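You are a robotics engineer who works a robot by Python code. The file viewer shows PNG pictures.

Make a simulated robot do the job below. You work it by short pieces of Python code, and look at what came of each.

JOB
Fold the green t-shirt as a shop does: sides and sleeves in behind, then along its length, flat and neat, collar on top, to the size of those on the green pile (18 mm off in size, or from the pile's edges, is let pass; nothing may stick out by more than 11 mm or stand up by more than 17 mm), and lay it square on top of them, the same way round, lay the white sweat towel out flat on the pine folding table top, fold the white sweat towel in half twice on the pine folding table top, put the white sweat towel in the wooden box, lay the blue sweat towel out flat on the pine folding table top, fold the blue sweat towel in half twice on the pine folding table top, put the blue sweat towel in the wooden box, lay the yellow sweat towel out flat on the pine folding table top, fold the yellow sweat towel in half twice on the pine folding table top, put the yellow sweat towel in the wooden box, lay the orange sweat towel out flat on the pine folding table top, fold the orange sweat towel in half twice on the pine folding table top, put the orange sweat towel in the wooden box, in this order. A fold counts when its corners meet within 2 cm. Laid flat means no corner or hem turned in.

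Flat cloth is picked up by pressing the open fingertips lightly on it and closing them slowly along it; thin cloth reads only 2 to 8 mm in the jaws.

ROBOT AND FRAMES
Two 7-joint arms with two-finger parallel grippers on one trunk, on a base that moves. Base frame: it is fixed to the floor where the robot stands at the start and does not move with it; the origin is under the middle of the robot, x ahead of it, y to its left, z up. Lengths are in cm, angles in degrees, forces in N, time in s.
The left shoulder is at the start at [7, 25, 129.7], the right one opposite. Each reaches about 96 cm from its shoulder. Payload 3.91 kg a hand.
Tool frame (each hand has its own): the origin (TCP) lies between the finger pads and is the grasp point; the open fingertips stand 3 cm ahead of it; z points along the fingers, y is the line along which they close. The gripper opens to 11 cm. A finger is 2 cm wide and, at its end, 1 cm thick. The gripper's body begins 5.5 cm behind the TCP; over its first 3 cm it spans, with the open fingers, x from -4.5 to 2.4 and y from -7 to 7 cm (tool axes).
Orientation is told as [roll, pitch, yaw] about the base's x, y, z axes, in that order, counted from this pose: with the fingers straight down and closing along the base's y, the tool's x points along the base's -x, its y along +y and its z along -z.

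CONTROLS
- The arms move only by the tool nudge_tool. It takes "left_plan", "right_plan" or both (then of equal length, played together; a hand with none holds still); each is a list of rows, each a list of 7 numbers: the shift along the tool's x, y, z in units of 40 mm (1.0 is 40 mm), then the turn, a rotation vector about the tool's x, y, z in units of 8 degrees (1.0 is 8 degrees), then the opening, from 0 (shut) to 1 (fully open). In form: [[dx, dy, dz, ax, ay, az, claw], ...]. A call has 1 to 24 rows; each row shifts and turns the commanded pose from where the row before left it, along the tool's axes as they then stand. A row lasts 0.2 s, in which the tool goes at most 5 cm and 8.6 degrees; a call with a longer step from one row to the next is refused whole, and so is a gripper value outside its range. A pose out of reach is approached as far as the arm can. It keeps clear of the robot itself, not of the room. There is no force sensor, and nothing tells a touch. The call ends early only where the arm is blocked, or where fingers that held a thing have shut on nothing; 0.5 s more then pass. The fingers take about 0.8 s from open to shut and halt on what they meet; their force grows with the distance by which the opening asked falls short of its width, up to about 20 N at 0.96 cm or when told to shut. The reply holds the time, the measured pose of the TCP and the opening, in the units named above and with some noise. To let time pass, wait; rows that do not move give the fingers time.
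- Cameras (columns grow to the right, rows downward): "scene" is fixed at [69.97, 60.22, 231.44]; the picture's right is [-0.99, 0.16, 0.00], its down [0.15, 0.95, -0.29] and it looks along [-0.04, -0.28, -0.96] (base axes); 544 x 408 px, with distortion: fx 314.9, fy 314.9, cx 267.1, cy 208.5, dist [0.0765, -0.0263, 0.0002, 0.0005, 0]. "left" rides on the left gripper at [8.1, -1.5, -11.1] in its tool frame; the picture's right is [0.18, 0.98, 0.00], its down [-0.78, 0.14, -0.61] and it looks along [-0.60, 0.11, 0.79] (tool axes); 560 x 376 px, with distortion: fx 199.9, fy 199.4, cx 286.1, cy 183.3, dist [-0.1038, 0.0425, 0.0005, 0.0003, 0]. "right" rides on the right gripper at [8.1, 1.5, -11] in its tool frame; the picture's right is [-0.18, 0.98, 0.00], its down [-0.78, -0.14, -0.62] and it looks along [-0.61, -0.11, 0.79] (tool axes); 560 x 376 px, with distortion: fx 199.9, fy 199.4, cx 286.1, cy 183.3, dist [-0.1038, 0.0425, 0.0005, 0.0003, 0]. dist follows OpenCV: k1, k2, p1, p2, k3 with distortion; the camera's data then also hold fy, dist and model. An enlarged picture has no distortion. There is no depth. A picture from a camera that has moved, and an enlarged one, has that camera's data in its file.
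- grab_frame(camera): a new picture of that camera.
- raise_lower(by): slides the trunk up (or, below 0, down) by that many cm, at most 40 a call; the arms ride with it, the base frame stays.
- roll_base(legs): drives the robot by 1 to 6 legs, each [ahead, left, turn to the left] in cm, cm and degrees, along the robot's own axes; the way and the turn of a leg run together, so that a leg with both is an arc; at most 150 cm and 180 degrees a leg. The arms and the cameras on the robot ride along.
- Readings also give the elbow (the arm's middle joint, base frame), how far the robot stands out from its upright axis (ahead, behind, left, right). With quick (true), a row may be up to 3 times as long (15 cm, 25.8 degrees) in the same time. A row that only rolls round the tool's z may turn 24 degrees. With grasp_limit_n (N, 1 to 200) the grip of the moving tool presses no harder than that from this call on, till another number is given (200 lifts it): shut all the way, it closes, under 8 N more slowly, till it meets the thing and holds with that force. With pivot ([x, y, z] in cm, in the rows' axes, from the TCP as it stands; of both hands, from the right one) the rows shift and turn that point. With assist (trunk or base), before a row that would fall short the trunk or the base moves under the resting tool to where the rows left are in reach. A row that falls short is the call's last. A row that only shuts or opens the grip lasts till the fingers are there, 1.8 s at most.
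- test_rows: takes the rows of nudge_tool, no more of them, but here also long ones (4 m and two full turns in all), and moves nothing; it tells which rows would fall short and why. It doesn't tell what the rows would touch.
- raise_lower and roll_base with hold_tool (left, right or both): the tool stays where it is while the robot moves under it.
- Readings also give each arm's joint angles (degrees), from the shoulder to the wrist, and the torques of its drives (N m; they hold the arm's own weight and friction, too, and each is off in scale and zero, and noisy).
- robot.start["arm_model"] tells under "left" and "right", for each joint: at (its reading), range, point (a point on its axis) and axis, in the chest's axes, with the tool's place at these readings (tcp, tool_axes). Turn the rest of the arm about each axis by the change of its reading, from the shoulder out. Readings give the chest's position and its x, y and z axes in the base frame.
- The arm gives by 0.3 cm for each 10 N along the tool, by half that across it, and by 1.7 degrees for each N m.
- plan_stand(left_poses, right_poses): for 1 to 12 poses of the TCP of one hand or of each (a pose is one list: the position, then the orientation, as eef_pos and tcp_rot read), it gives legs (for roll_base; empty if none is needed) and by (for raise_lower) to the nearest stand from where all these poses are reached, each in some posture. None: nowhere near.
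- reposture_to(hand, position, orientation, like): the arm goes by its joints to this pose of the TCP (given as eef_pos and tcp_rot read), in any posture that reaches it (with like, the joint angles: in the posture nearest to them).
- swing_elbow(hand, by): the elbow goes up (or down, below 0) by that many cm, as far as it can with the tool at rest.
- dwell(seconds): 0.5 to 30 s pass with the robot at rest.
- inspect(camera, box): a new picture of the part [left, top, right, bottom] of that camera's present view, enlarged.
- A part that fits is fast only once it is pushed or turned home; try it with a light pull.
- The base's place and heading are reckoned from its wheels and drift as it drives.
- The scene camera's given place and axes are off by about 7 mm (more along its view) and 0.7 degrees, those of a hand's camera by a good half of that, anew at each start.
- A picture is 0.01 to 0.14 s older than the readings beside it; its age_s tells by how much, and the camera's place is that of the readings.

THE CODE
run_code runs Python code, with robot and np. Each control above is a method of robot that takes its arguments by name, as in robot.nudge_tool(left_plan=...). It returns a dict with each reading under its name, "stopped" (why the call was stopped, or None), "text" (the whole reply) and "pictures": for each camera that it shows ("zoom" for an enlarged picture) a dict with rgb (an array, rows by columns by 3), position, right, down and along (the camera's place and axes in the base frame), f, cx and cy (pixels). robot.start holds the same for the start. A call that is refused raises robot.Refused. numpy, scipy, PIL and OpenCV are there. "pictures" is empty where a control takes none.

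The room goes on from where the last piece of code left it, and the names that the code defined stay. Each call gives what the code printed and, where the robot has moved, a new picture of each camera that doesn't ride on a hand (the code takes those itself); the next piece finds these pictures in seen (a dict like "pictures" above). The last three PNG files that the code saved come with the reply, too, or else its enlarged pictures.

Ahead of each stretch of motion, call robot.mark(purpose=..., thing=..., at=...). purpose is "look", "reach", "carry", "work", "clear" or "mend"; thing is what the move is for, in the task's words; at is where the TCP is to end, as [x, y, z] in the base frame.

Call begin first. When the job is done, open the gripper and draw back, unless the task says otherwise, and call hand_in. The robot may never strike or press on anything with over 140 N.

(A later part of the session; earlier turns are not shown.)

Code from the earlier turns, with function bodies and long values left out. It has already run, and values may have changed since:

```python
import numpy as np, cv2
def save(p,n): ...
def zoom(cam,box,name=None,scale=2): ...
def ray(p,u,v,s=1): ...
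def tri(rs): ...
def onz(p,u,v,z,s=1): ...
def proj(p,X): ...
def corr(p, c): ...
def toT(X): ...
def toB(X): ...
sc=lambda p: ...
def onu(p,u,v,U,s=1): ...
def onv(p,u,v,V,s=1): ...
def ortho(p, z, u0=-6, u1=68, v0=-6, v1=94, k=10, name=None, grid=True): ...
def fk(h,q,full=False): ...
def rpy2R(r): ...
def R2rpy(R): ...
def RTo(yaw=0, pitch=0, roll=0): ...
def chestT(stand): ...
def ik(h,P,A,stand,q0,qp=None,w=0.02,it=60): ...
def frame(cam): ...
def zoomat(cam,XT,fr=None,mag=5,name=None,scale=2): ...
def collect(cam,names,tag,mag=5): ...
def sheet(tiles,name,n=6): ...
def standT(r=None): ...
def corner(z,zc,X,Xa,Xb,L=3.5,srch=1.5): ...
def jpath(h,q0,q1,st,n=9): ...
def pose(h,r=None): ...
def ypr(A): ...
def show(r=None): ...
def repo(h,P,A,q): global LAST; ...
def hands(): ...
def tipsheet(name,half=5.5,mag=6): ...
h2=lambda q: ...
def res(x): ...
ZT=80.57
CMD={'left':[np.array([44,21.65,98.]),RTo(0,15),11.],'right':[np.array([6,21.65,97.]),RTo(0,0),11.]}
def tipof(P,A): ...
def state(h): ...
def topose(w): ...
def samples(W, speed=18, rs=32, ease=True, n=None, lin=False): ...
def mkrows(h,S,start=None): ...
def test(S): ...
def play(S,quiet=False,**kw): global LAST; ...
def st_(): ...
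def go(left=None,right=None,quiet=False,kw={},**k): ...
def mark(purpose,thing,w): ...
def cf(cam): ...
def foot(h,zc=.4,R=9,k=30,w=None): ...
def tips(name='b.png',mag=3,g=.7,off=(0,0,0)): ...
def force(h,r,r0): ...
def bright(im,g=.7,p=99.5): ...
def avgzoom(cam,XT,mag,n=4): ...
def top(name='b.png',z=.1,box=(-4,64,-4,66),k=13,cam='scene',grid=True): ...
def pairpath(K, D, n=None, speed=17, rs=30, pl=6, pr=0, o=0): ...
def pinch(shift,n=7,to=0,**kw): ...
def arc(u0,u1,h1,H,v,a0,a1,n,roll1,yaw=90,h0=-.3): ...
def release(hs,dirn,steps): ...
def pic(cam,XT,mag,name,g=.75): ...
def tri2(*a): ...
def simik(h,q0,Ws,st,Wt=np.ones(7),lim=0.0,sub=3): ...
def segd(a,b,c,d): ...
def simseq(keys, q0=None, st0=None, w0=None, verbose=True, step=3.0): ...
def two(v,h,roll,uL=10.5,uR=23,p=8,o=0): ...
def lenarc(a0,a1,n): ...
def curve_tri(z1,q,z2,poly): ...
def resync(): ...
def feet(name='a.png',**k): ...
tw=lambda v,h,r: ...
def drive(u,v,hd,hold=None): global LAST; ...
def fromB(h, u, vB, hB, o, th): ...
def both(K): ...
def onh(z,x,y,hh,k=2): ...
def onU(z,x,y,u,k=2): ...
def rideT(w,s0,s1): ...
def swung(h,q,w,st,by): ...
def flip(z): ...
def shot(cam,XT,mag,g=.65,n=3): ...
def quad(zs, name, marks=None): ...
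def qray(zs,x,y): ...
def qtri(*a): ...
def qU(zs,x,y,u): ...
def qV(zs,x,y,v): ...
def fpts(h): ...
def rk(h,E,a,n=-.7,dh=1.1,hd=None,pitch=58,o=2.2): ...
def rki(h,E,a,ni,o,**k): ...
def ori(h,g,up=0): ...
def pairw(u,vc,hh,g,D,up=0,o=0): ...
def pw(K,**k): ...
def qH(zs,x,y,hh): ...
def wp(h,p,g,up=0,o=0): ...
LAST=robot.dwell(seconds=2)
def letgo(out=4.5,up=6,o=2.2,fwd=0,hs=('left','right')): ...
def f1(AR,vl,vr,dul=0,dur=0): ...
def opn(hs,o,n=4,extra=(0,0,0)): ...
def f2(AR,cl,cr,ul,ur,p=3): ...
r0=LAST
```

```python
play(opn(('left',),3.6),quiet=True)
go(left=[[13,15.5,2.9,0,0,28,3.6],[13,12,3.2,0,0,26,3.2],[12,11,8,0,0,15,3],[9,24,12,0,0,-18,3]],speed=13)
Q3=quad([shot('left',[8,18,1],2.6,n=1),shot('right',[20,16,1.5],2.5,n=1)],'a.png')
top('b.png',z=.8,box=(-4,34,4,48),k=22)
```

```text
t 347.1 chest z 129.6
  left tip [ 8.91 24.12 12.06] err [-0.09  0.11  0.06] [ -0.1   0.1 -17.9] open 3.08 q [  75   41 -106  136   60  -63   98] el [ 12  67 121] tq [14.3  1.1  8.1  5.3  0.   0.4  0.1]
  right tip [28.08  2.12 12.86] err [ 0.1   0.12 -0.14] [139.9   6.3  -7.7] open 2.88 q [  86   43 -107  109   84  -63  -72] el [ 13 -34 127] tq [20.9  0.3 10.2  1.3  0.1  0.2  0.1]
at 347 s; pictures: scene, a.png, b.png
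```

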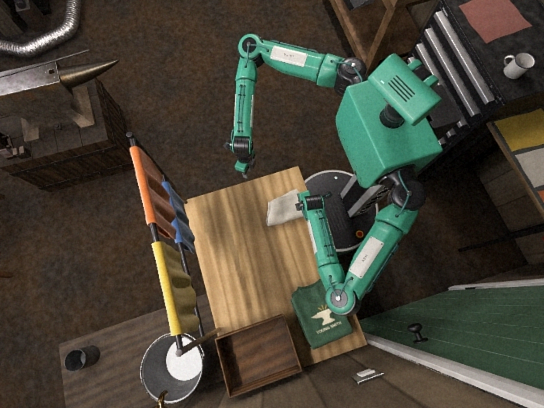

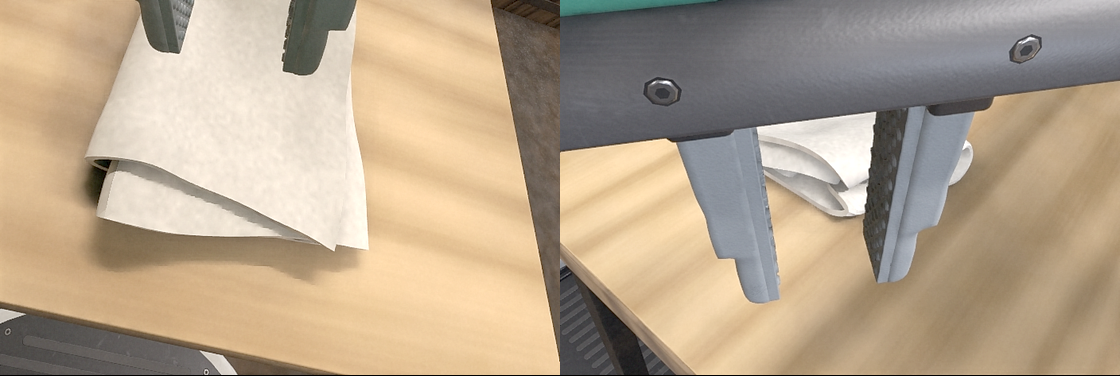

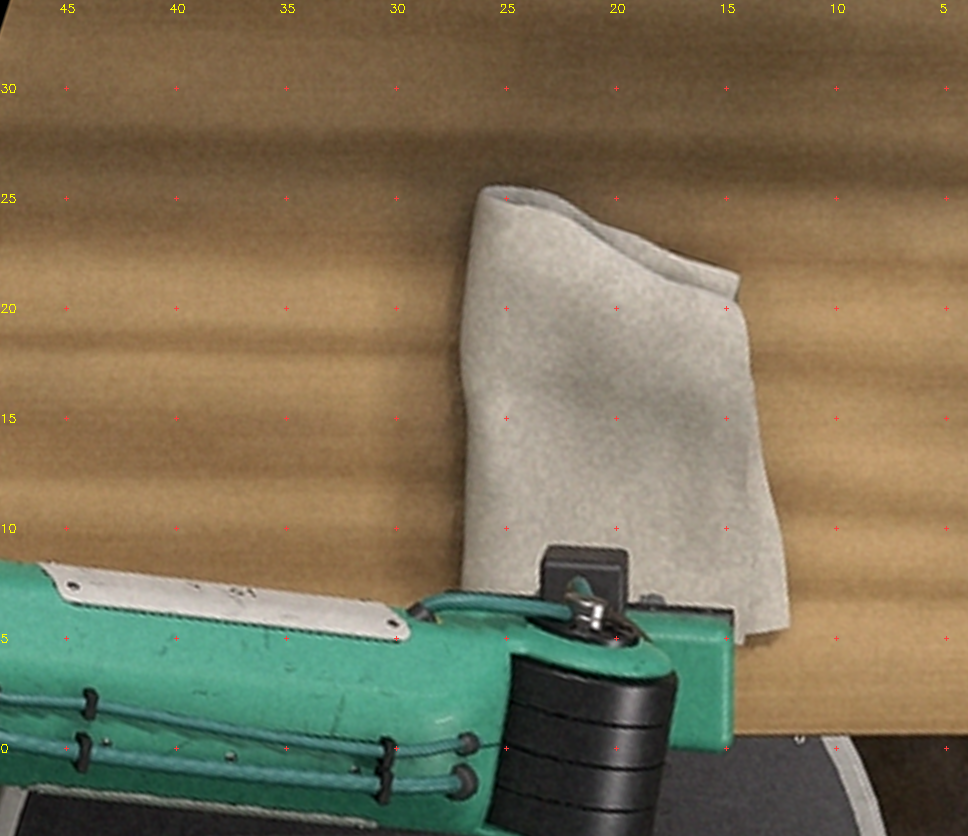

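```python
mark('mend','white sweat towel',[7,14.5,2,0,0,38,3])
go(left=[[7.5,15,9,0,0,15,3],[6.8,11,3.6,0,0,38,3]],speed=14)
QA=QB=quad([Q3[0],shot('left',[6,14,1],5,n=2)],'a.png')
```

```text
t 349.9 chest z 129.54
  left tip [ 6.73 11.03  3.59] err [-0.08  0.02 -0.01] [-0.1 -0.  38.2] open 3.08 q [  70  -15 -118   89   83 -104  111] el [ 17  30 116] tq [14.9 -4.4  9.8  4.   0.2 -0.5  0.1]
  right tip [28.06  2.06 12.85] err [ 0.08  0.06 -0.15] [139.9   6.3  -7.7] open 2.88 q [  86   43 -107  109   84  -63  -72] el [ 13 -34 127] tq [20.9  0.6 10.3  1.4  0.2  0.1  0. ]
at 350 s; pictures: scene, a.png
```

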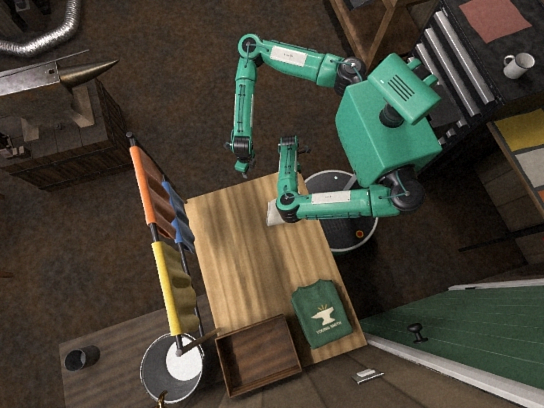

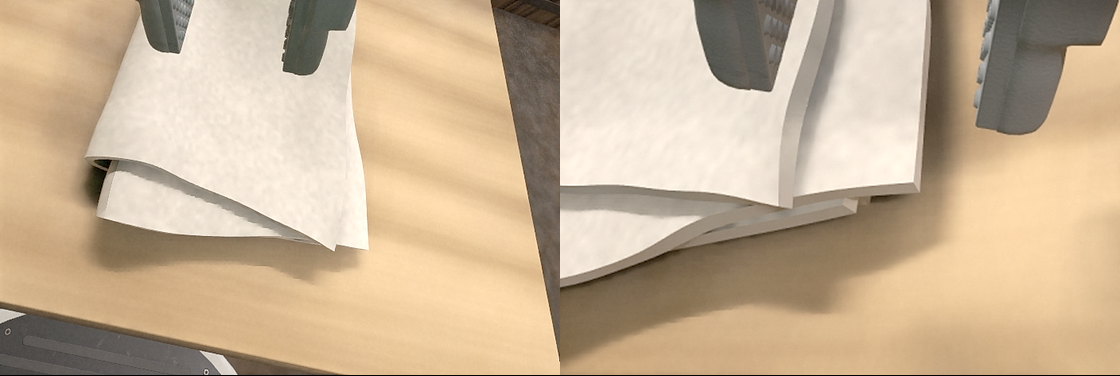

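```python
print('L3',qtri((QB,(368,249)),(QB,(913,183))),'L4',qtri((QB,(335,251)),(QB,(780,207))))
print('L2',[qH(QB,852,203,hh) for hh in (0,.3,.6)],'L1',qH(QB,868,202,-.35))
print('L3 edge',[qH(QB,922,y,hh) for y in (100,10) for hh in (.8,1.3)])
```

```text
L3 (array([ 5.87, 12.35,  0.67]), array([0.01, 0.01])) L4 (array([ 5.19, 14.73,  1.67]), array([0.01, 0.01]))
L2 [array([ 5.98, 14.45,  0.  ]), array([ 5.82, 14.17,  0.3 ]), array([ 5.66, 13.88,  0.6 ])] L1 [ 6.14 14.34 -0.35]
L3 edge [array([ 7.59, 12.37,  0.8 ]), array([ 7.25, 11.95,  1.3 ]), array([ 9.88, 12.8 ,  0.8 ]), array([ 9.45, 12.36,  1.3 ])]
at 350 s; pictures: none, as the robot has not moved
```

```python
def two_pt(u,vo,ho,vi,hi,yaw=0):
    # tips' inner edges: outer (vo,ho) on the -v side, inner (vi,hi) on the +v side; yaw 0
    g=np.hypot(vi-vo,hi-ho);r=np.degrees(np.arctan2(hi-ho,vi-vo));return [u,(vo+vi)/2,(ho+hi)/2,yaw,0,r,max(0,g-.6)]
r0=None
go(left=[two_pt(7.3,11.2,2.2,17.2,3.6),two_pt(7.3,11.8,.25,17.6,.72)],speed=6,quiet=True)
S={'left':np.array([two_pt(7.3,*a,17.6,.72) for a in ((12.3,.25),(12.8,.35),(13.3,.65),(13.7,1.0),(14.2,1.15),(14.7,1.15))])}
play(S)
Q3=quad([shot('left',[7,15.5,1.5],4,n=1)],'a.png')
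```

```text
t 353.6 chest z 129.55
  left tip [ 7.19 16.17  1.09] err [-0.12  0.03  0.16] [-0.1  0.1 -8.5] open 2.29 q [  68   19 -115  119   52  -66  111] el [ 17  53 115] tq [14.  -0.4  8.   5.9 -0.2  0.   0. ]
  right tip [28.05  2.06 12.88] err [ 0.07  0.06 -0.12] [139.9   6.3  -7.7] open 2.88 q [  86   43 -107  109   84  -63  -72] el [ 13 -34 127] tq [20.8  0.3 10.4  0.9  0.1  0.3  0.1]
at 354 s; pictures: scene, a.png
```

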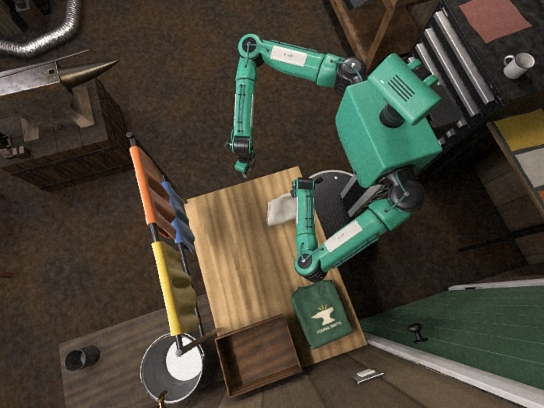

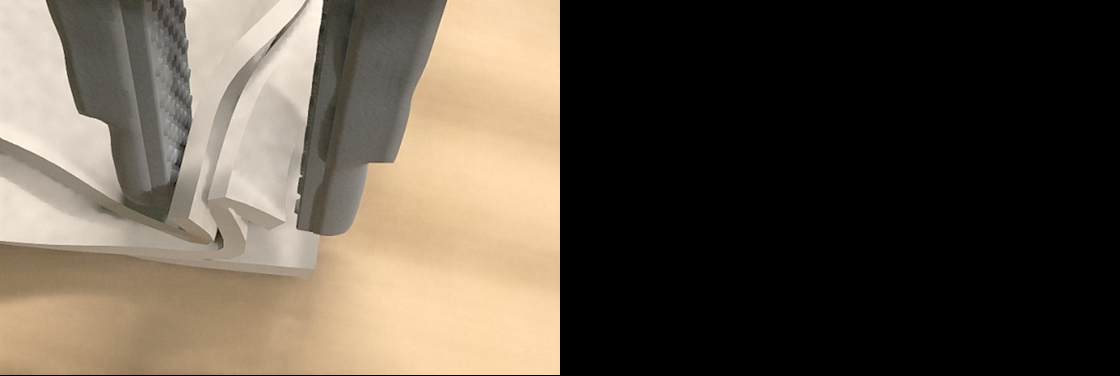

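```python
pinch({'left':[0,.55,.15]},n=4,to=0,quiet=True)
go(left=[[7.3,18,4.5,0,0,-8,0],[7.3,22,8.3,0,0,-12,0],[7.3,28,9.2,0,0,-20,0],[7.3,34,6.5,0,0,-30,0],[7.3,37.8,2.2,0,0,-36,0]],speed=11,rs=28)
Q3=quad([shot('left',[8,33,1.5],2.2,n=1),shot('right',[18,22,1.5],2,n=1)],'a.png')
top('b.png',z=.5,box=(-4,34,4,48),k=22)
```

```text
t 358.4 chest z 129.6
  left tip [ 7.26 38.02  2.23] err [-0.03  0.22  0.03] [ -0.1  -0.2 -35.9] open 0.68 q [  69   68 -122  125   76  -24   49] el [ -4  79 123] tq [9.4 5.1 6.5 6.4 0.1 0.8 0.1]
  right tip [28.08  2.17 12.88] err [ 0.1   0.18 -0.11] [139.9   6.2  -7.7] open 2.88 q [  86   43 -107  109   84  -63  -72] el [ 13 -34 127] tq [20.  -0.2 10.2  1.   0.1  0.2  0. ]
at 359 s; pictures: scene, a.png, b.png
```

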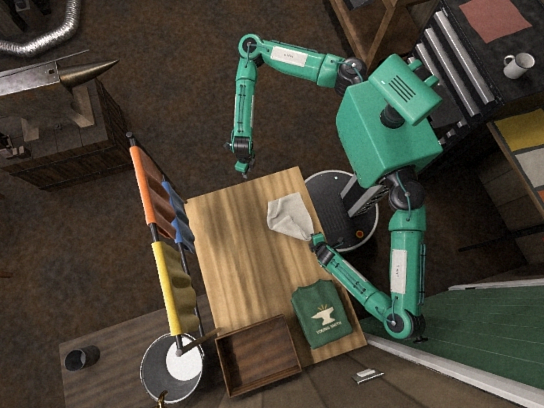

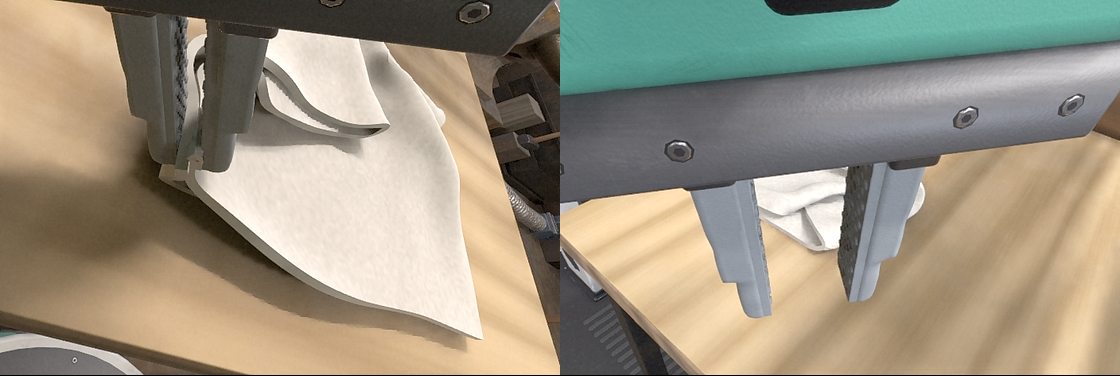

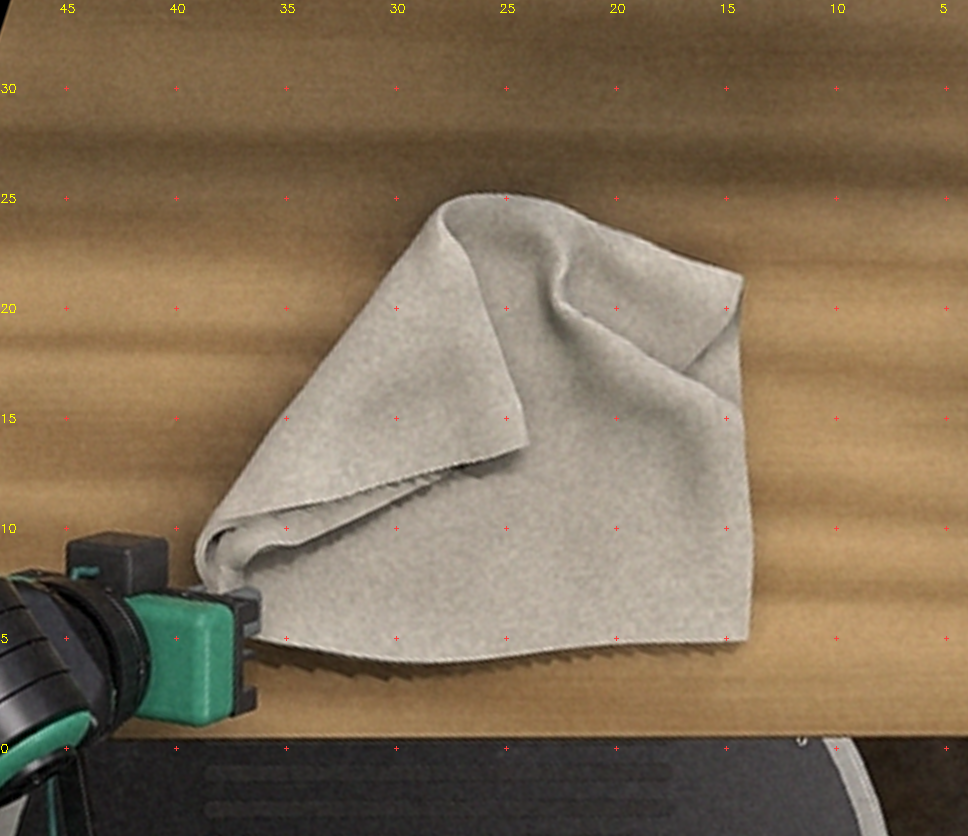

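```python
go(left=[[7.3,38.2,1.0,0,0,-34,0]],speed=5,quiet=True)
play(opn(('left',),3.4),quiet=True)
go(left=[[7.3,40,2.0,0,0,-30,3.4],[7.3,42.5,3,0,0,-22,3.4],[7.5,41,8,-30,0,-8,3.6]],right=[[22,6,11,120,3,-3,3],[14,12,8,100,2,-3,3.5],[9,15,6,90,1,-4,4]],speed=10,rs=28)
Q3=quad([shot('left',[6,39,.5],3.5,n=1),shot('right',[6,14,.5],3.5,n=1)],'a.png')
top('b.png',z=.5,box=(-4,34,4,48),k=22)
```

```text
t 366.0 chest z 129.58
  left tip [ 7.41 41.04  8.  ] err [-0.09  0.04 -0.  ] [-30.2  -0.   -8. ] open 3.39 q [  82   62 -120  135   64  -62   48] el [  1  77 126] tq [11.   2.3  7.5  5.5 -0.   0.2  0. ]
  right tip [ 9.04 15.1   5.96] err [ 0.06  0.1  -0.04] [89.8  1.  -3.7] open 4.07 q [  71   20 -110  124   56  -80   21] el [ 18 -20 117] tq [17.8 -0.4  7.7  4.4 -0.1 -0.   0.1]
at 366 s; pictures: scene, a.png, b.png
```

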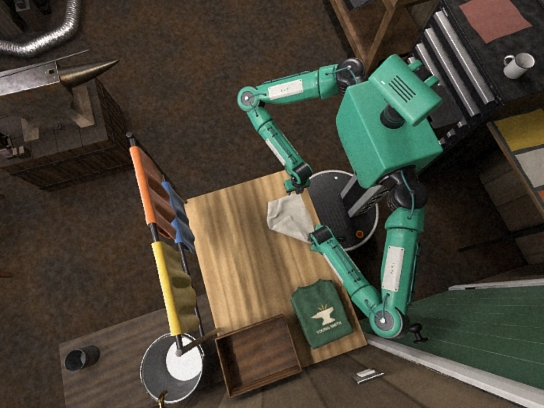

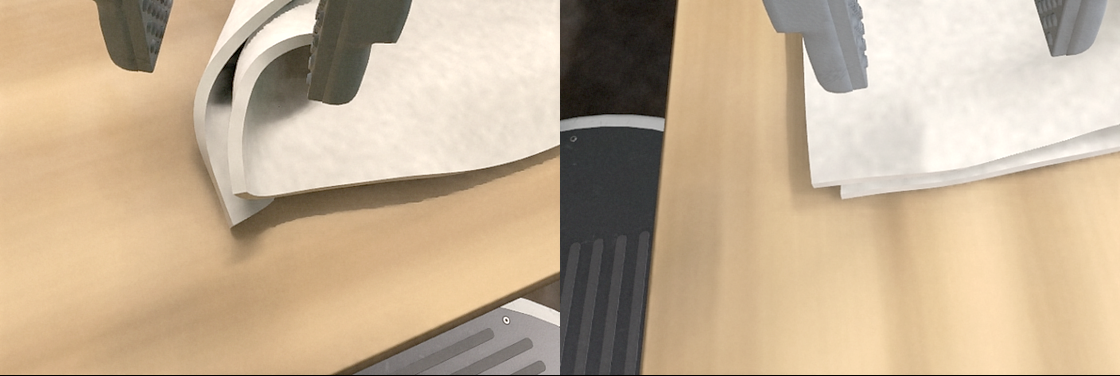

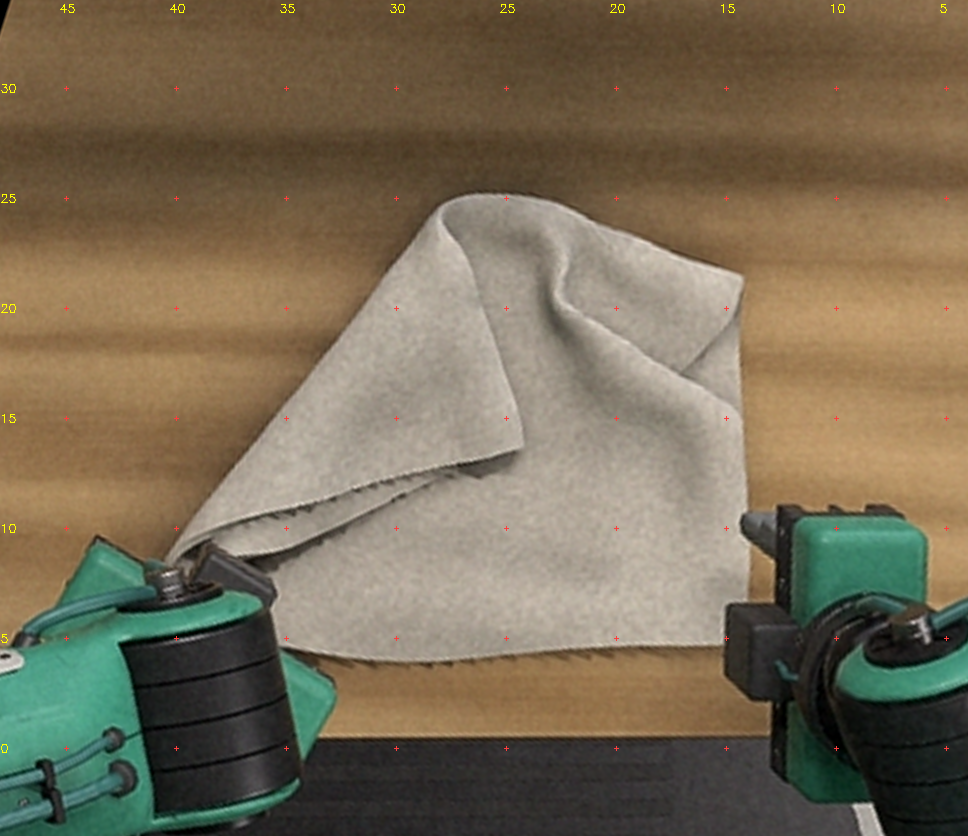

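```python
QA=Q3
mark('mend','white sweat towel',[5.5,38,.5,0,0,-3,4])
go(left=[[6,39,4.6,0,-3,-4,4]],right=[[6.5,15.5,5,45,-2,0,4],[4.8,16,3.4,0,-3,3,4]],speed=12,rs=36)
QB=quad([QA[0],QA[1],shot('left',[6,39,.5],3.5,n=2),shot('right',[5,15,.5],3.5,n=2)],'a.png')
feet('b.png',zc=.3)
```

```text
Traceback (most recent call last):
  File "code171", line 3, in <module>
    go(left=[[6,39,4.6,0,-3,-4,4]],right=[[6.5,15.5,5,45,-2,0,4],[4.8,16,3.4,0,-3,3,4]],speed=12,rs=36)
    ~~^^^^^^^^^^^^^^^^^^^^^^^^^^^^^^^^^^^^^^^^^^^^^^^^^^^^^^^^^^^^^^^^^^^^^^^^^^^^^^^^^^^^^^^^^^^^^^^^^
  File "code19", line 57, in go
    return play(samples(W,**k),quiet,**kw)
                ~~~~~~~^^^^^^^
  File "code19", line 16, in samples
    seg=np.max([np.maximum(np.linalg.norm(np.diff(w[:,:3],axis=0),axis=1)/speed,np.linalg.norm(np.diff(w[:,3:6],axis=0),axis=1)/rs) for w in Wf.values()],0)+1e-3
        ~~~~~~^^^^^^^^^^^^^^^^^^^^^^^^^^^^^^^^^^^^^^^^^^^^^^^^^^^^^^^^^^^^^^^^^^^^^^^^^^^^^^^^^^^^^^^^^^^^^^^^^^^^^^^^^^^^^^^^^^^^^^^^^^^^^^^^^^^^^^^^^^^^^^
ValueError: setting an array element with a sequence. The requested array has an inhomogeneous shape after 1 dimensions. The detected shape was (2,) + inhomogeneous part.
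at 366 s; pictures: none, as the robot has not moved
```

```python
go(left=[[6.7,40,6.3,-15,-1,-6,3.8],[6,39,4.6,0,-3,-4,4]],right=[[6.5,15.5,5,45,-2,0,4],[4.8,16,3.4,0,-3,3,4]],speed=12,rs=36)
QB=quad([QA[0],QA[1],shot('left',[6,39,.5],3.5,n=2),shot('right',[5,15,.5],3.5,n=2)],'a.png')
feet('b.png',zc=.3)
```

```text
t 369.6 chest z 129.58
  left tip [ 5.95 39.04  4.68] err [-0.06  0.05  0.08] [-0.1 -2.8 -4.2] open 3.98 q [  72   57 -117  135   54  -65   86] el [  3  75 122] tq [10.8  3.4  7.5  7.2 -0.1  0.3  0.1]
  right tip [ 4.88 16.01  3.4 ] err [ 0.11  0.   -0.  ] [-0.1 -3.4  3.2] open 4.07 q [ 50  24 -95 123  51 -89 100] el [ 11 -22 106] tq [14.7 -0.6  7.4  5.9  0.3  0.2  0. ]
at 370 s; pictures: scene, a.png, b.png
```

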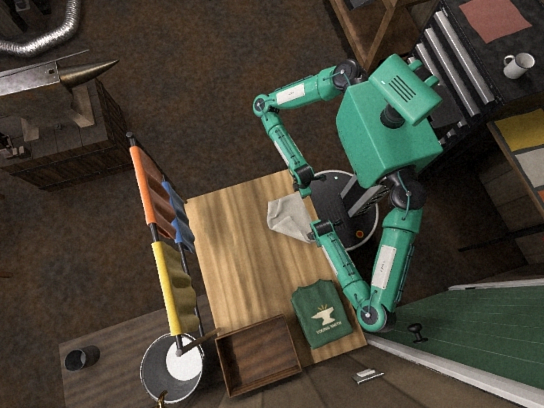

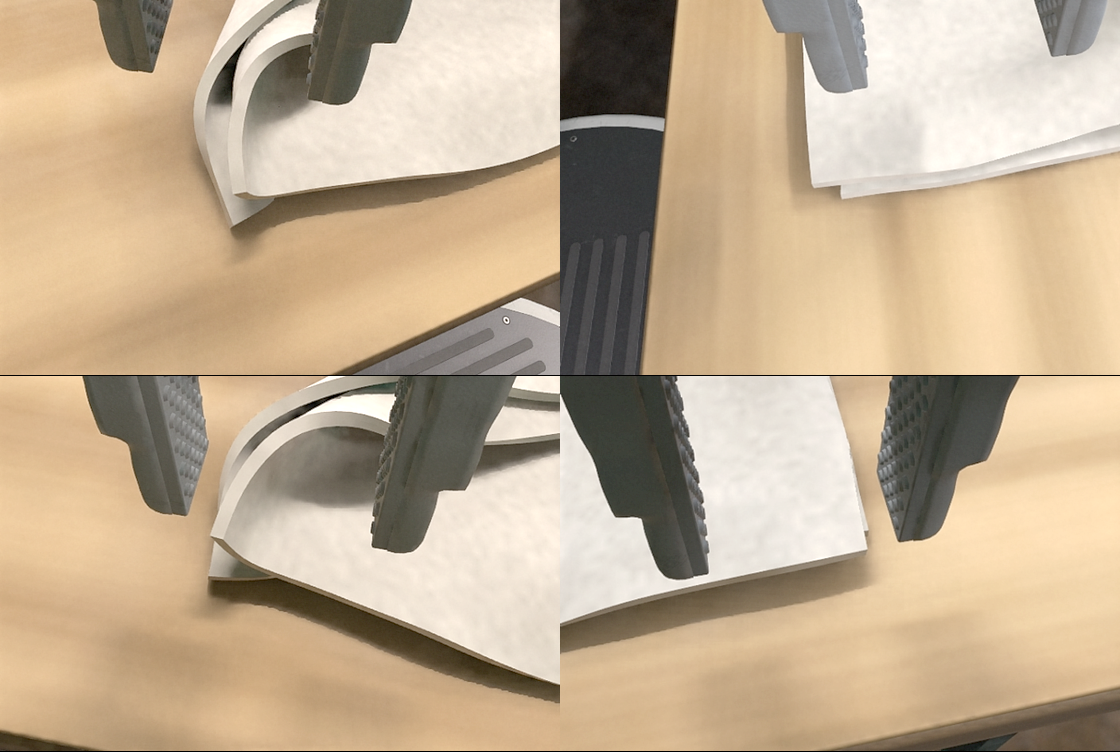

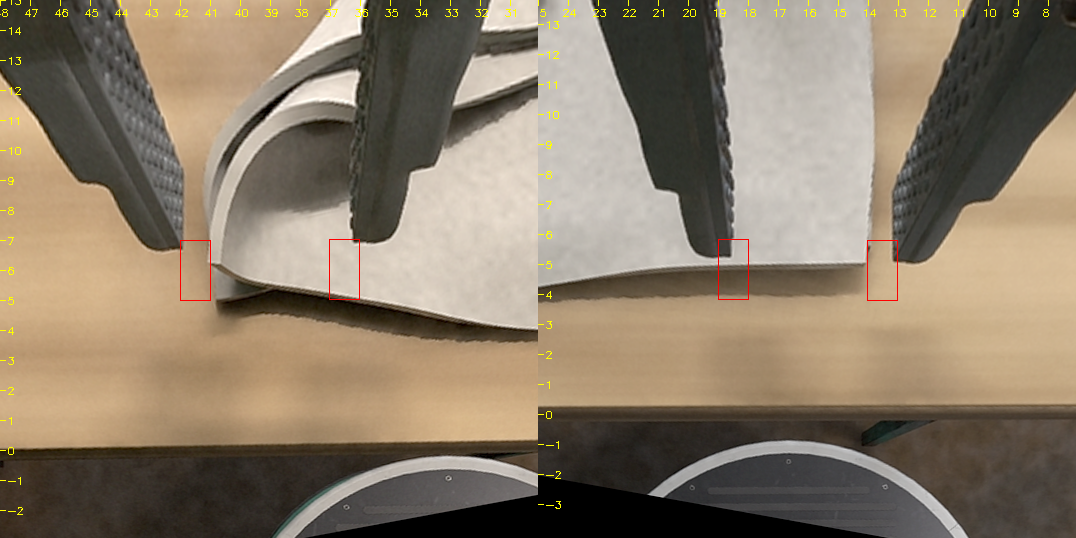

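```python
print('Ltop',qtri((QB,(235,193)),(QB,(211,537))),'Lbot',qtri((QB,(231,226)),(QB,(208,576))))
print('Rtop',qtri((QB,(813,184)),(QB,(865,543))),'Rbot',qtri((QB,(841,196)),(QB,(868,529))))
print([qH(QB,x,y,hh).tolist() for x,y in((400,628),(300,590)) for hh in (.3,.8)])
```

```text
Ltop (array([ 5.48, 40.82,  2.19]), array([0.01, 0.01])) Lbot (array([ 4.99, 40.84,  0.38]), array([0.02, 0.02]))
Rtop (array([ 5.15, 14.05,  0.35]), array([0.11, 0.11])) Rbot (array([ 5.88, 13.78, -0.34]), array([0.08, 0.08]))
[[4.71, 35.21, 0.3], [4.54, 35.3, 0.8], [5.19, 38.16, 0.3], [5.02, 38.18, 0.8]]
at 370 s; pictures: none, as the robot has not moved
```

```python
r0=LAST
go(left=[[5.6,39.9,3.4,0,-3,0,2.2],[5.6,39.9,1.3,0,-3,0,2.2]],right=[[5.05,15.9,2,0,0,0,4],[5.05,15.9,-.25,0,0,-1,4]],speed=5)
print([round(force(h,LAST,r0),1) for h in('left','right')])
pinch({'left':[0,-.5,0],'right':[0,1.25,0]},n=6,to=1.4)
Q3=quad([shot('left',[5.6,39.4,1.5],5,n=1),shot('right',[5,17,.5],5,n=1)],'a.png')
```

```text
t 371.8 chest z 129.57
  left tip [ 5.59 39.91  1.36] err [-0.01  0.01  0.06] [ 0.1 -3.   0. ] open 2.2 q [  70   54 -120  131   51  -67   88] el [  5  73 120] tq [12.   3.5  6.7  7.1 -0.   0.   0. ]
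  right tip [ 5.07 15.98 -0.12] err [0.03 0.06 0.13] [-0.1 -0.1 -0.7] open 4.07 q [ 49  21 -99 119  46 -90 102] el [ 11 -20 105] tq [13.4 -0.6  6.   5.3  0.3  0.1 -0. ]
[np.float64(-0.8), np.float64(4.0)]
t 373.5 chest z 129.57
  left tip [ 5.53 39.43  1.36] err [-0.06  0.03  0.06] [-0.4 -3.1 -0.1] open 1.43 q [  70   53 -120  131   51  -67   88] el [  5  73 120] tq [11.3  2.9  6.8  6.6 -0.   0.2  0. ]
  right tip [ 5.13 17.23 -0.18] err [0.07 0.07 0.07] [-0.1  0.1 -0.8] open 1.41 q [ 49  19 -99 117  46 -90 102] el [ 11 -19 104] tq [13.7 -1.5  6.6  4.9  0.1  0.4  0. ]
at 374 s; pictures: scene, a.png
```

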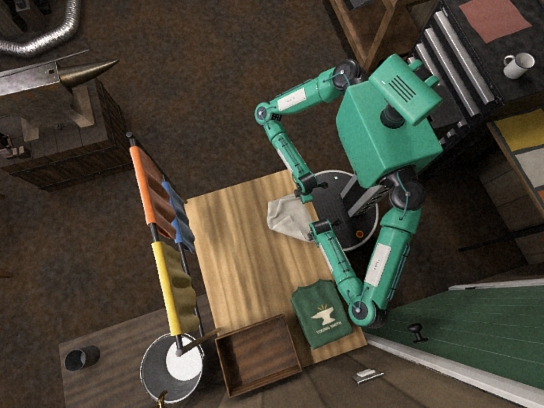

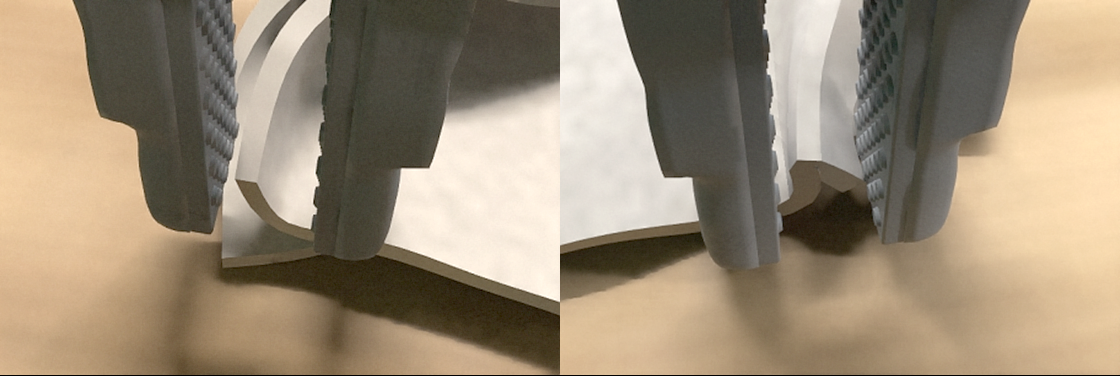

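```python
pinch({'left':[.15,-.3,.15],'right':[.35,.4,.05]},n=4,to=0,quiet=True)
go(left=[[6.5,39,6,0,-3,-5,0]],right=[[6.2,17.4,4.8,0,-3,5,0]],speed=7)
Q3=quad([shot('left',[6.5,38,4],3,n=1),shot('right',[6,17,3],3,n=1),shot('right',[6.5,38,4],5,n=1),shot('left',[6,17,3],5,n=1)],'a.png')
```

```text
t 376.8 chest z 129.59
  left tip [ 6.41 39.07  6.08] err [-0.09  0.07  0.08] [-0.3 -3.  -5. ] open 0.24 q [  75   58 -117  135   57  -65   84] el [  3  75 123] tq [11.5  2.6  7.4  6.4  0.   0.2  0.1]
  right tip [ 6.25 17.45  4.8 ] err [ 0.07  0.07 -0.  ] [ 0.2 -3.3  4.7] open 0.4 q [ 52  22 -93 122  53 -88 100] el [ 12 -21 106] tq [15.  -1.2  7.8  6.   0.   0.1  0.1]
at 377 s; pictures: scene, a.png
```

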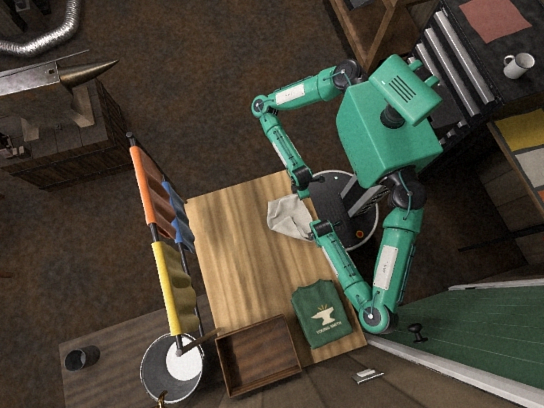

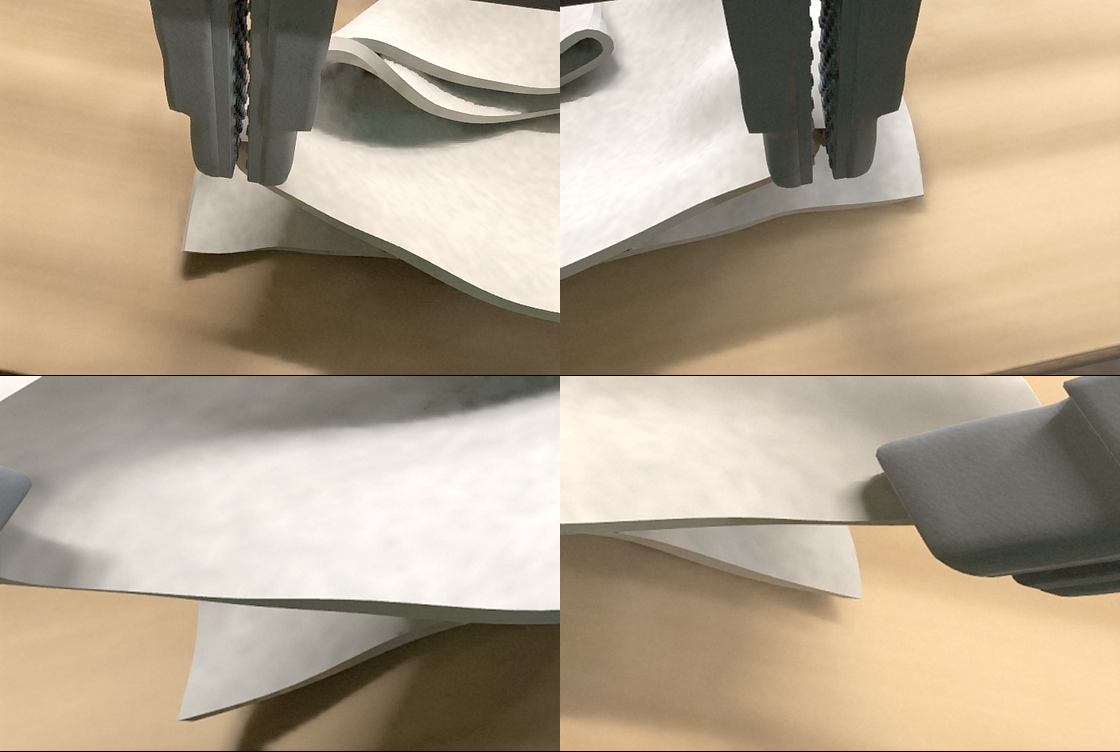

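```python
def sw(u,vc,hh,p,r,D=21.6,du=0,dh=0,yaw=0): return [u,vc+D/2,hh,-yaw,p,-r,0],[u+du,vc-D/2,hh+dh,yaw,p,r,0]
def sws(K,**k):
    W=[sw(*a) for a in K];return samples({'left':[w[0] for w in W],'right':[w[1] for w in W]},**k)
K=[(13,28,15,-5,20),(26,27.5,30,0,32),(40,26.5,39,6,38),(47,26,42.5,10,40),(51.5,25.5,44.5,12,40)]
mark('mend','white sweat towel',sw(*K[-1])[0])
S=sws(K,speed=14);print(test(S));play(S)
LAST=robot.dwell(seconds=2)
Q3=quad([shot('left',[51,26,10],1.7,n=1),shot('right',[51,22,10],1.7,n=1),shot('scene',[51,26,15],4,n=1),shot('left',state('right')[:3],4,n=1)],'a.png')
```

```text
left 25 rows, max step 2.8 3.6
right 25 rows, max step 2.7 3.6
every row is in reach
t 383.2 chest z 129.57
  left tip [51.52 36.25 44.51] err [ 0.03 -0.05  0.01] [ -0.2  11.9 -40. ] open 0.24 q [ 99  37 -86  64 124 -74  21] el [ 14  65 135] tq [22.2 -1.5 11.1  0.1  0.6  0.6  0. ]
  right tip [51.79 14.76 44.24] err [ 0.29  0.06 -0.26] [-0.2 11.8 40. ] open 0.4 q [ 83  19 -55  65  92 -81  39] el [ 20 -19 126] tq [28.  -0.   9.   3.3  0.4  0.6 -0. ]
at 387 s; pictures: scene, a.png
```

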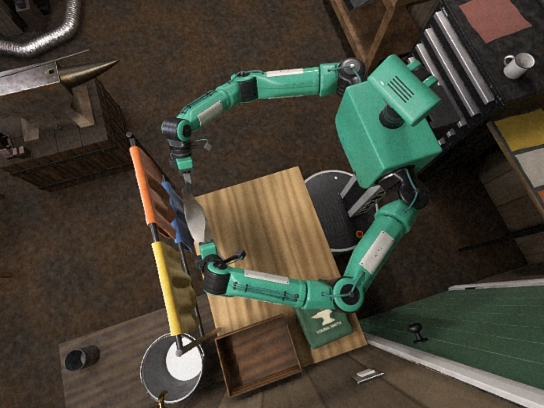

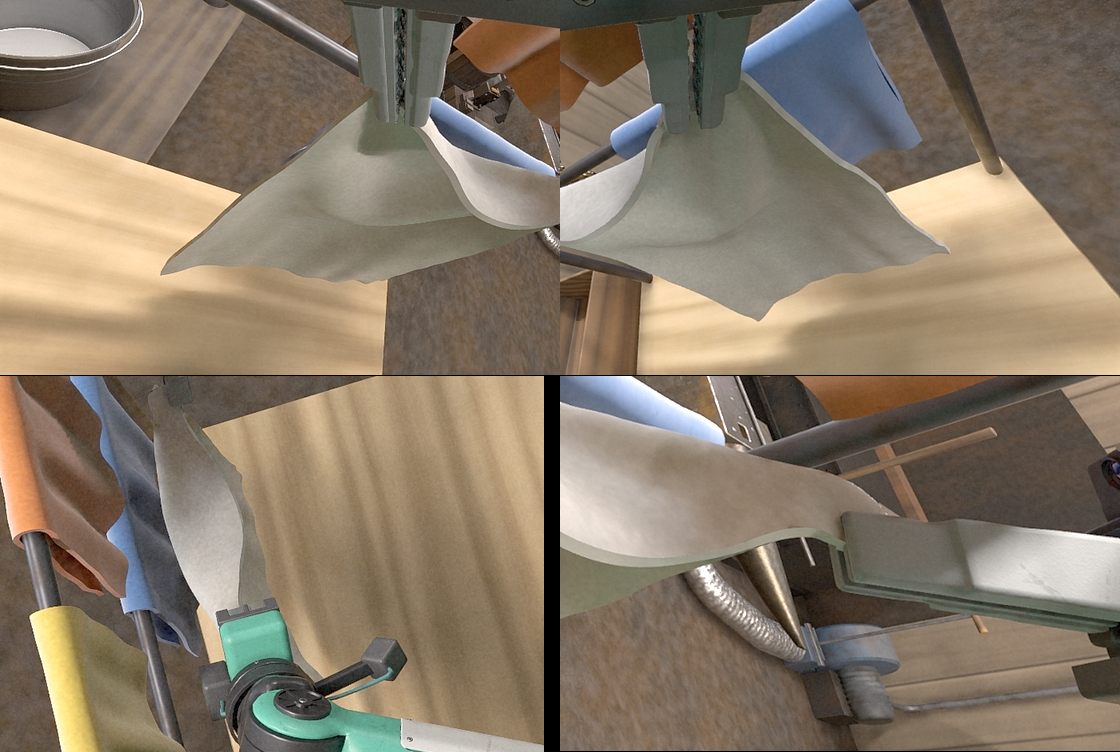

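```python
print(qtri((Q3,(162,273)),(Q3,(760,320))))
for hh in (2,4): print([qH(Q3,x,y,hh).tolist() for x,y in ((948,252),(900,265),(840,275),(335,283),(260,268))])
```

```text
(array([49.83, 37.16,  3.69]), array([0.02, 0.02]))
[[52.81, 11.17, 2.0], [52.65, 16.77, 2.0], [53.09, 24.49, 2.0], [53.3, 13.06, 2.0], [52.89, 25.55, 2.0]]
[[52.39, 11.01, 4.0], [52.23, 16.39, 4.0], [52.65, 23.82, 4.0], [52.84, 14.25, 4.0], [52.45, 26.27, 4.0]]
at 387 s; pictures: none, as the robot has not moved
```

```python
K=[(50.8,25.3,41,10,40),(47.3,25.2,36.5,6,40),(29,25,18,-4,38),(14,25,4,-8,36),(8.5,25,1.2,-8,35,22.2)]
S=sws(K,speed=14);print(test(S));play(S)
top('b.png')
Q3=quad([shot('left',[10,33,1],2.4,n=1),shot('right',[10,17,1],2.4,n=1)],'a.png')
```

```text
left 25 rows, max step 2.8 2.1
right 25 rows, max step 2.8 2.1
every row is in reach
t 394.1 chest z 129.53
  left tip [ 8.46 36.19  1.24] err [-0.04  0.09  0.04] [  0.   -8.  -35.1] open 0.24 q [  65   64 -114  120   88  -31   46] el [ -1  77 121] tq [11.   5.   7.6  6.   0.3  0.6  0.1]
  right tip [ 8.54 14.06  1.13] err [ 0.07  0.15 -0.07] [ 0.  -8.5 35.1] open 0.4 q [ 32  42 -76 119  61 -55  69] el [ -1 -34 104] tq [12.2  4.4  6.9  6.9  0.4  0.6  0.1]
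at 394 s; pictures: scene, b.png, a.png
```

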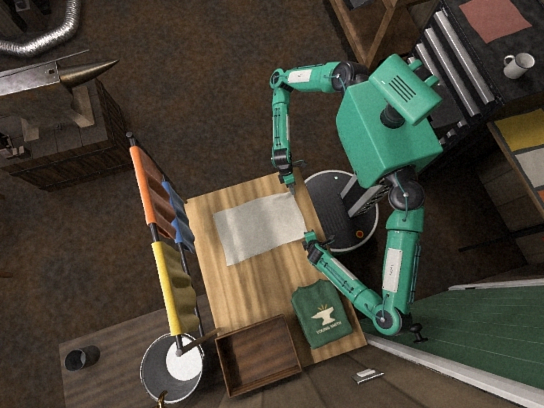

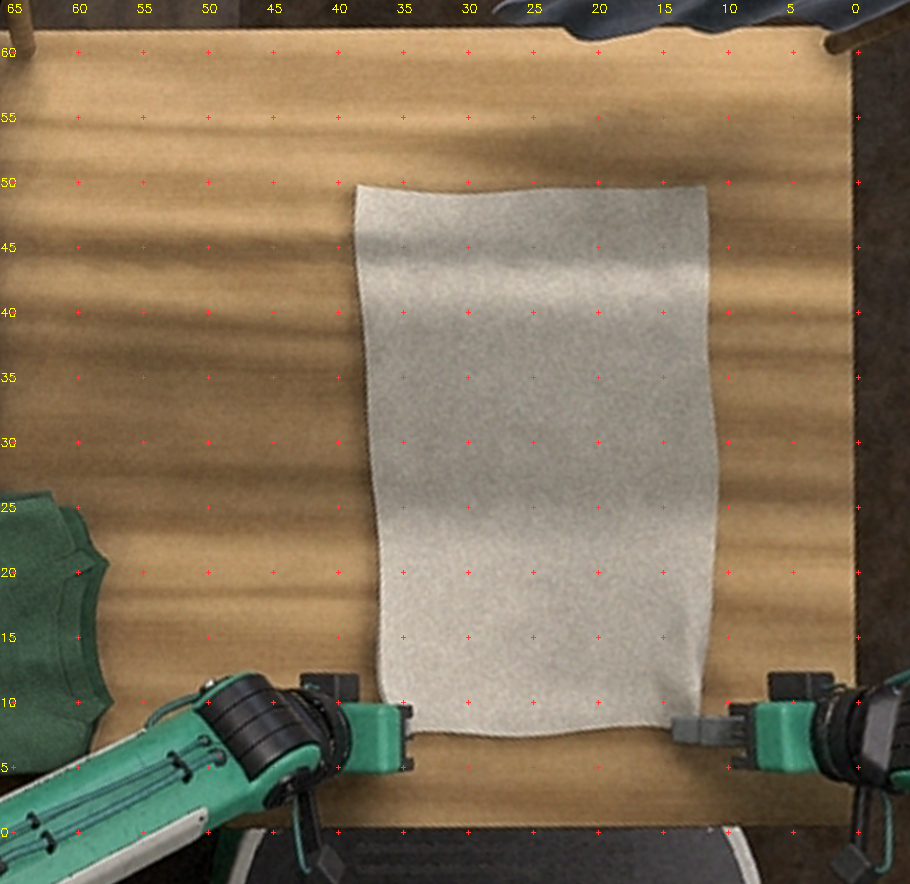

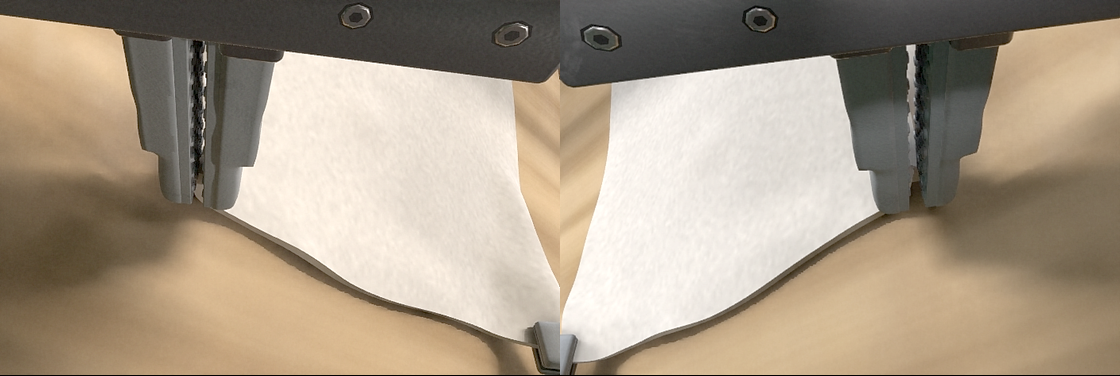

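```python
S=letgo(out=4.2,up=5,o=2.6,fwd=2);mark('clear','white sweat towel',S['left'][-1]);play(S,quiet=True)
def hov1(cl,cr,hh=3,o=4):
    # cl, cr: far corners as the hands see them; outer pad 0.35 beyond the hem, fingers 1.5 in from the sides
    g=(o+.6)/2-.35
    return [cl[0]-g,cl[1]-1.5,hh,-90,1,-3,o],[cr[0]-g,cr[1]+1.5,hh,90,1,3,o]
wl,wr=hov1((50.1,39.4),(50.2,11.8))
S=samples({'left':[[27,40.5,10,-45,0,-18,3.5],wl],'right':[[27,10,10,45,0,18,3.5],wr]},speed=18,rs=34);print(test(S))
mark('reach','white sweat towel',wl);play(S)
feet('a.png',zc=0.)
top('b.png',z=0)
```

```text
left 17 rows, max step 3.3 6.9
right 17 rows, max step 3.4 6.9
every row is in reach
t 400.9 chest z 129.59
  left tip [48.16 37.85  3.11] err [ 0.   -0.05  0.11] [-90.2   0.9  -2.9] open 3.94 q [  76   20 -104   51   94  -69  -59] el [ 19  54 120] tq [23.8  0.6  8.3 -0.1 -0.1 -0.1  0.1]
  right tip [48.32 13.47  2.71] err [ 0.08  0.17 -0.3 ] [90.   1.   3.2] open 3.89 q [ 68   2 -83  38  74 -78 -53] el [ 19  -7 115] tq [28.1 -1.7  6.3  2.5  0.1 -0.   0. ]
at 401 s; pictures: scene, a.png, b.png
```

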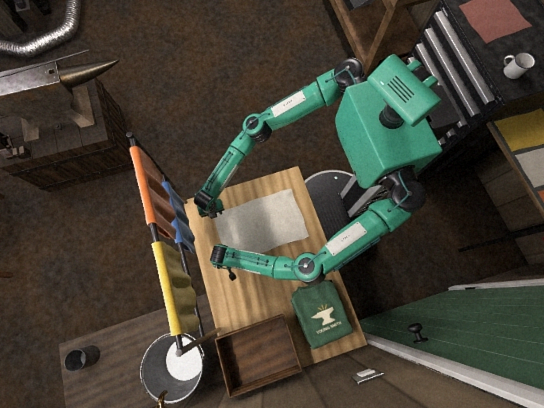

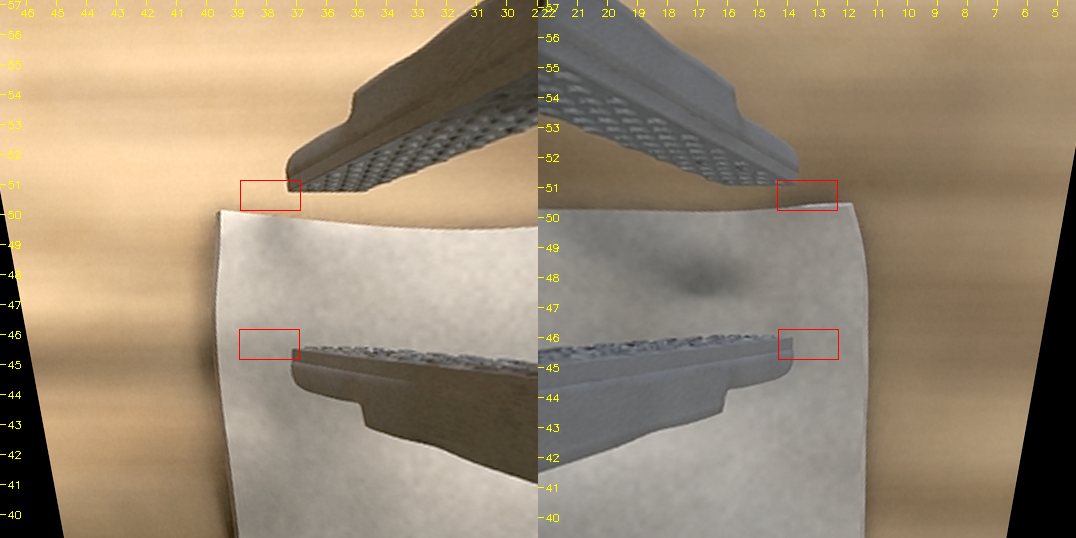

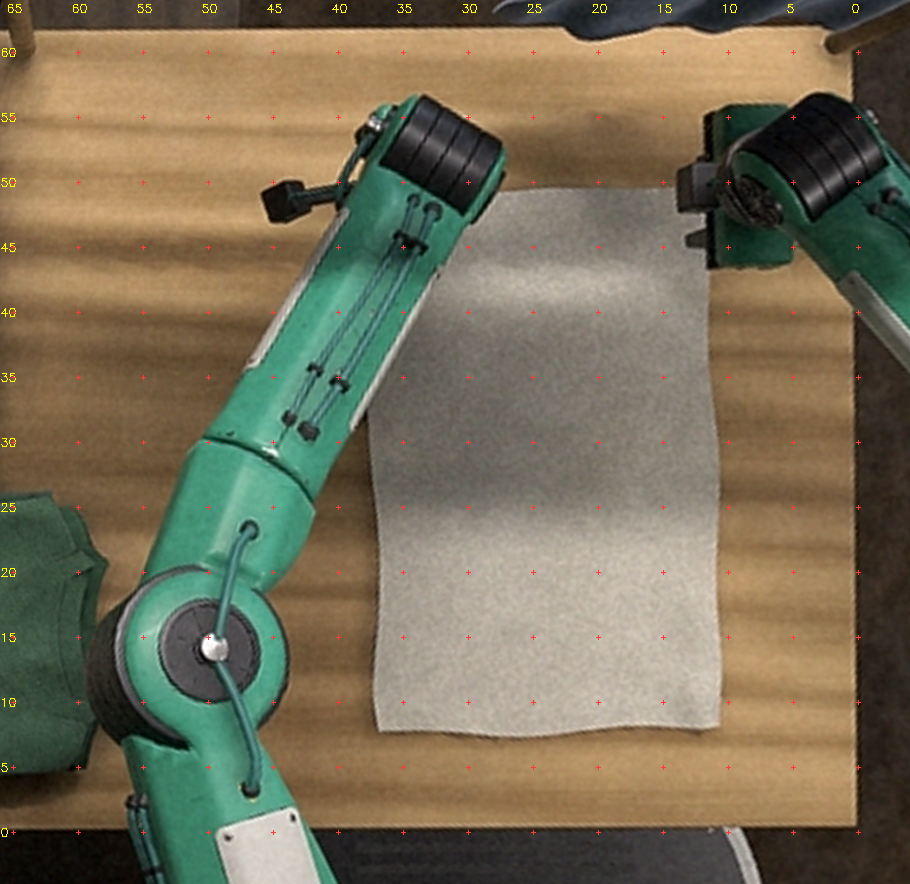

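```python
def e0(h): return pose(h)[0]-CMD[h][0]
def press(T,speed=5):
    # T: hand -> waypoint with the wanted ACTUAL place; adds the free-air offset and about 4 N
    global r0
    r0=LAST;W={}
    for h,w in T.items():
        w=np.array(w,float);w[:3]-=e0(h);w[2]-=.13;W[h]=[w]
    play(samples(W,speed=speed),quiet=True)
    print({h:(round(float(force(h,LAST,r0)),1),(tipof(*pose(h))-[0,0,ZT]).round(2).tolist()) for h in T})
press({'left':[48.15,38.05,-.28,-90,1,-3,4],'right':[48.5,13.1,-.4,90,1,3,4]})
Q3=quad([shot('left',[48,38,0],4,n=1),shot('right',[48.5,13,0],4,n=1)],'a.png')
```

```text
{'left': (3.9, [48.11, 37.99, -0.14]), 'right': (4.9, [48.44, 13.11, -0.35])}
at 403 s; pictures: scene, a.png
```

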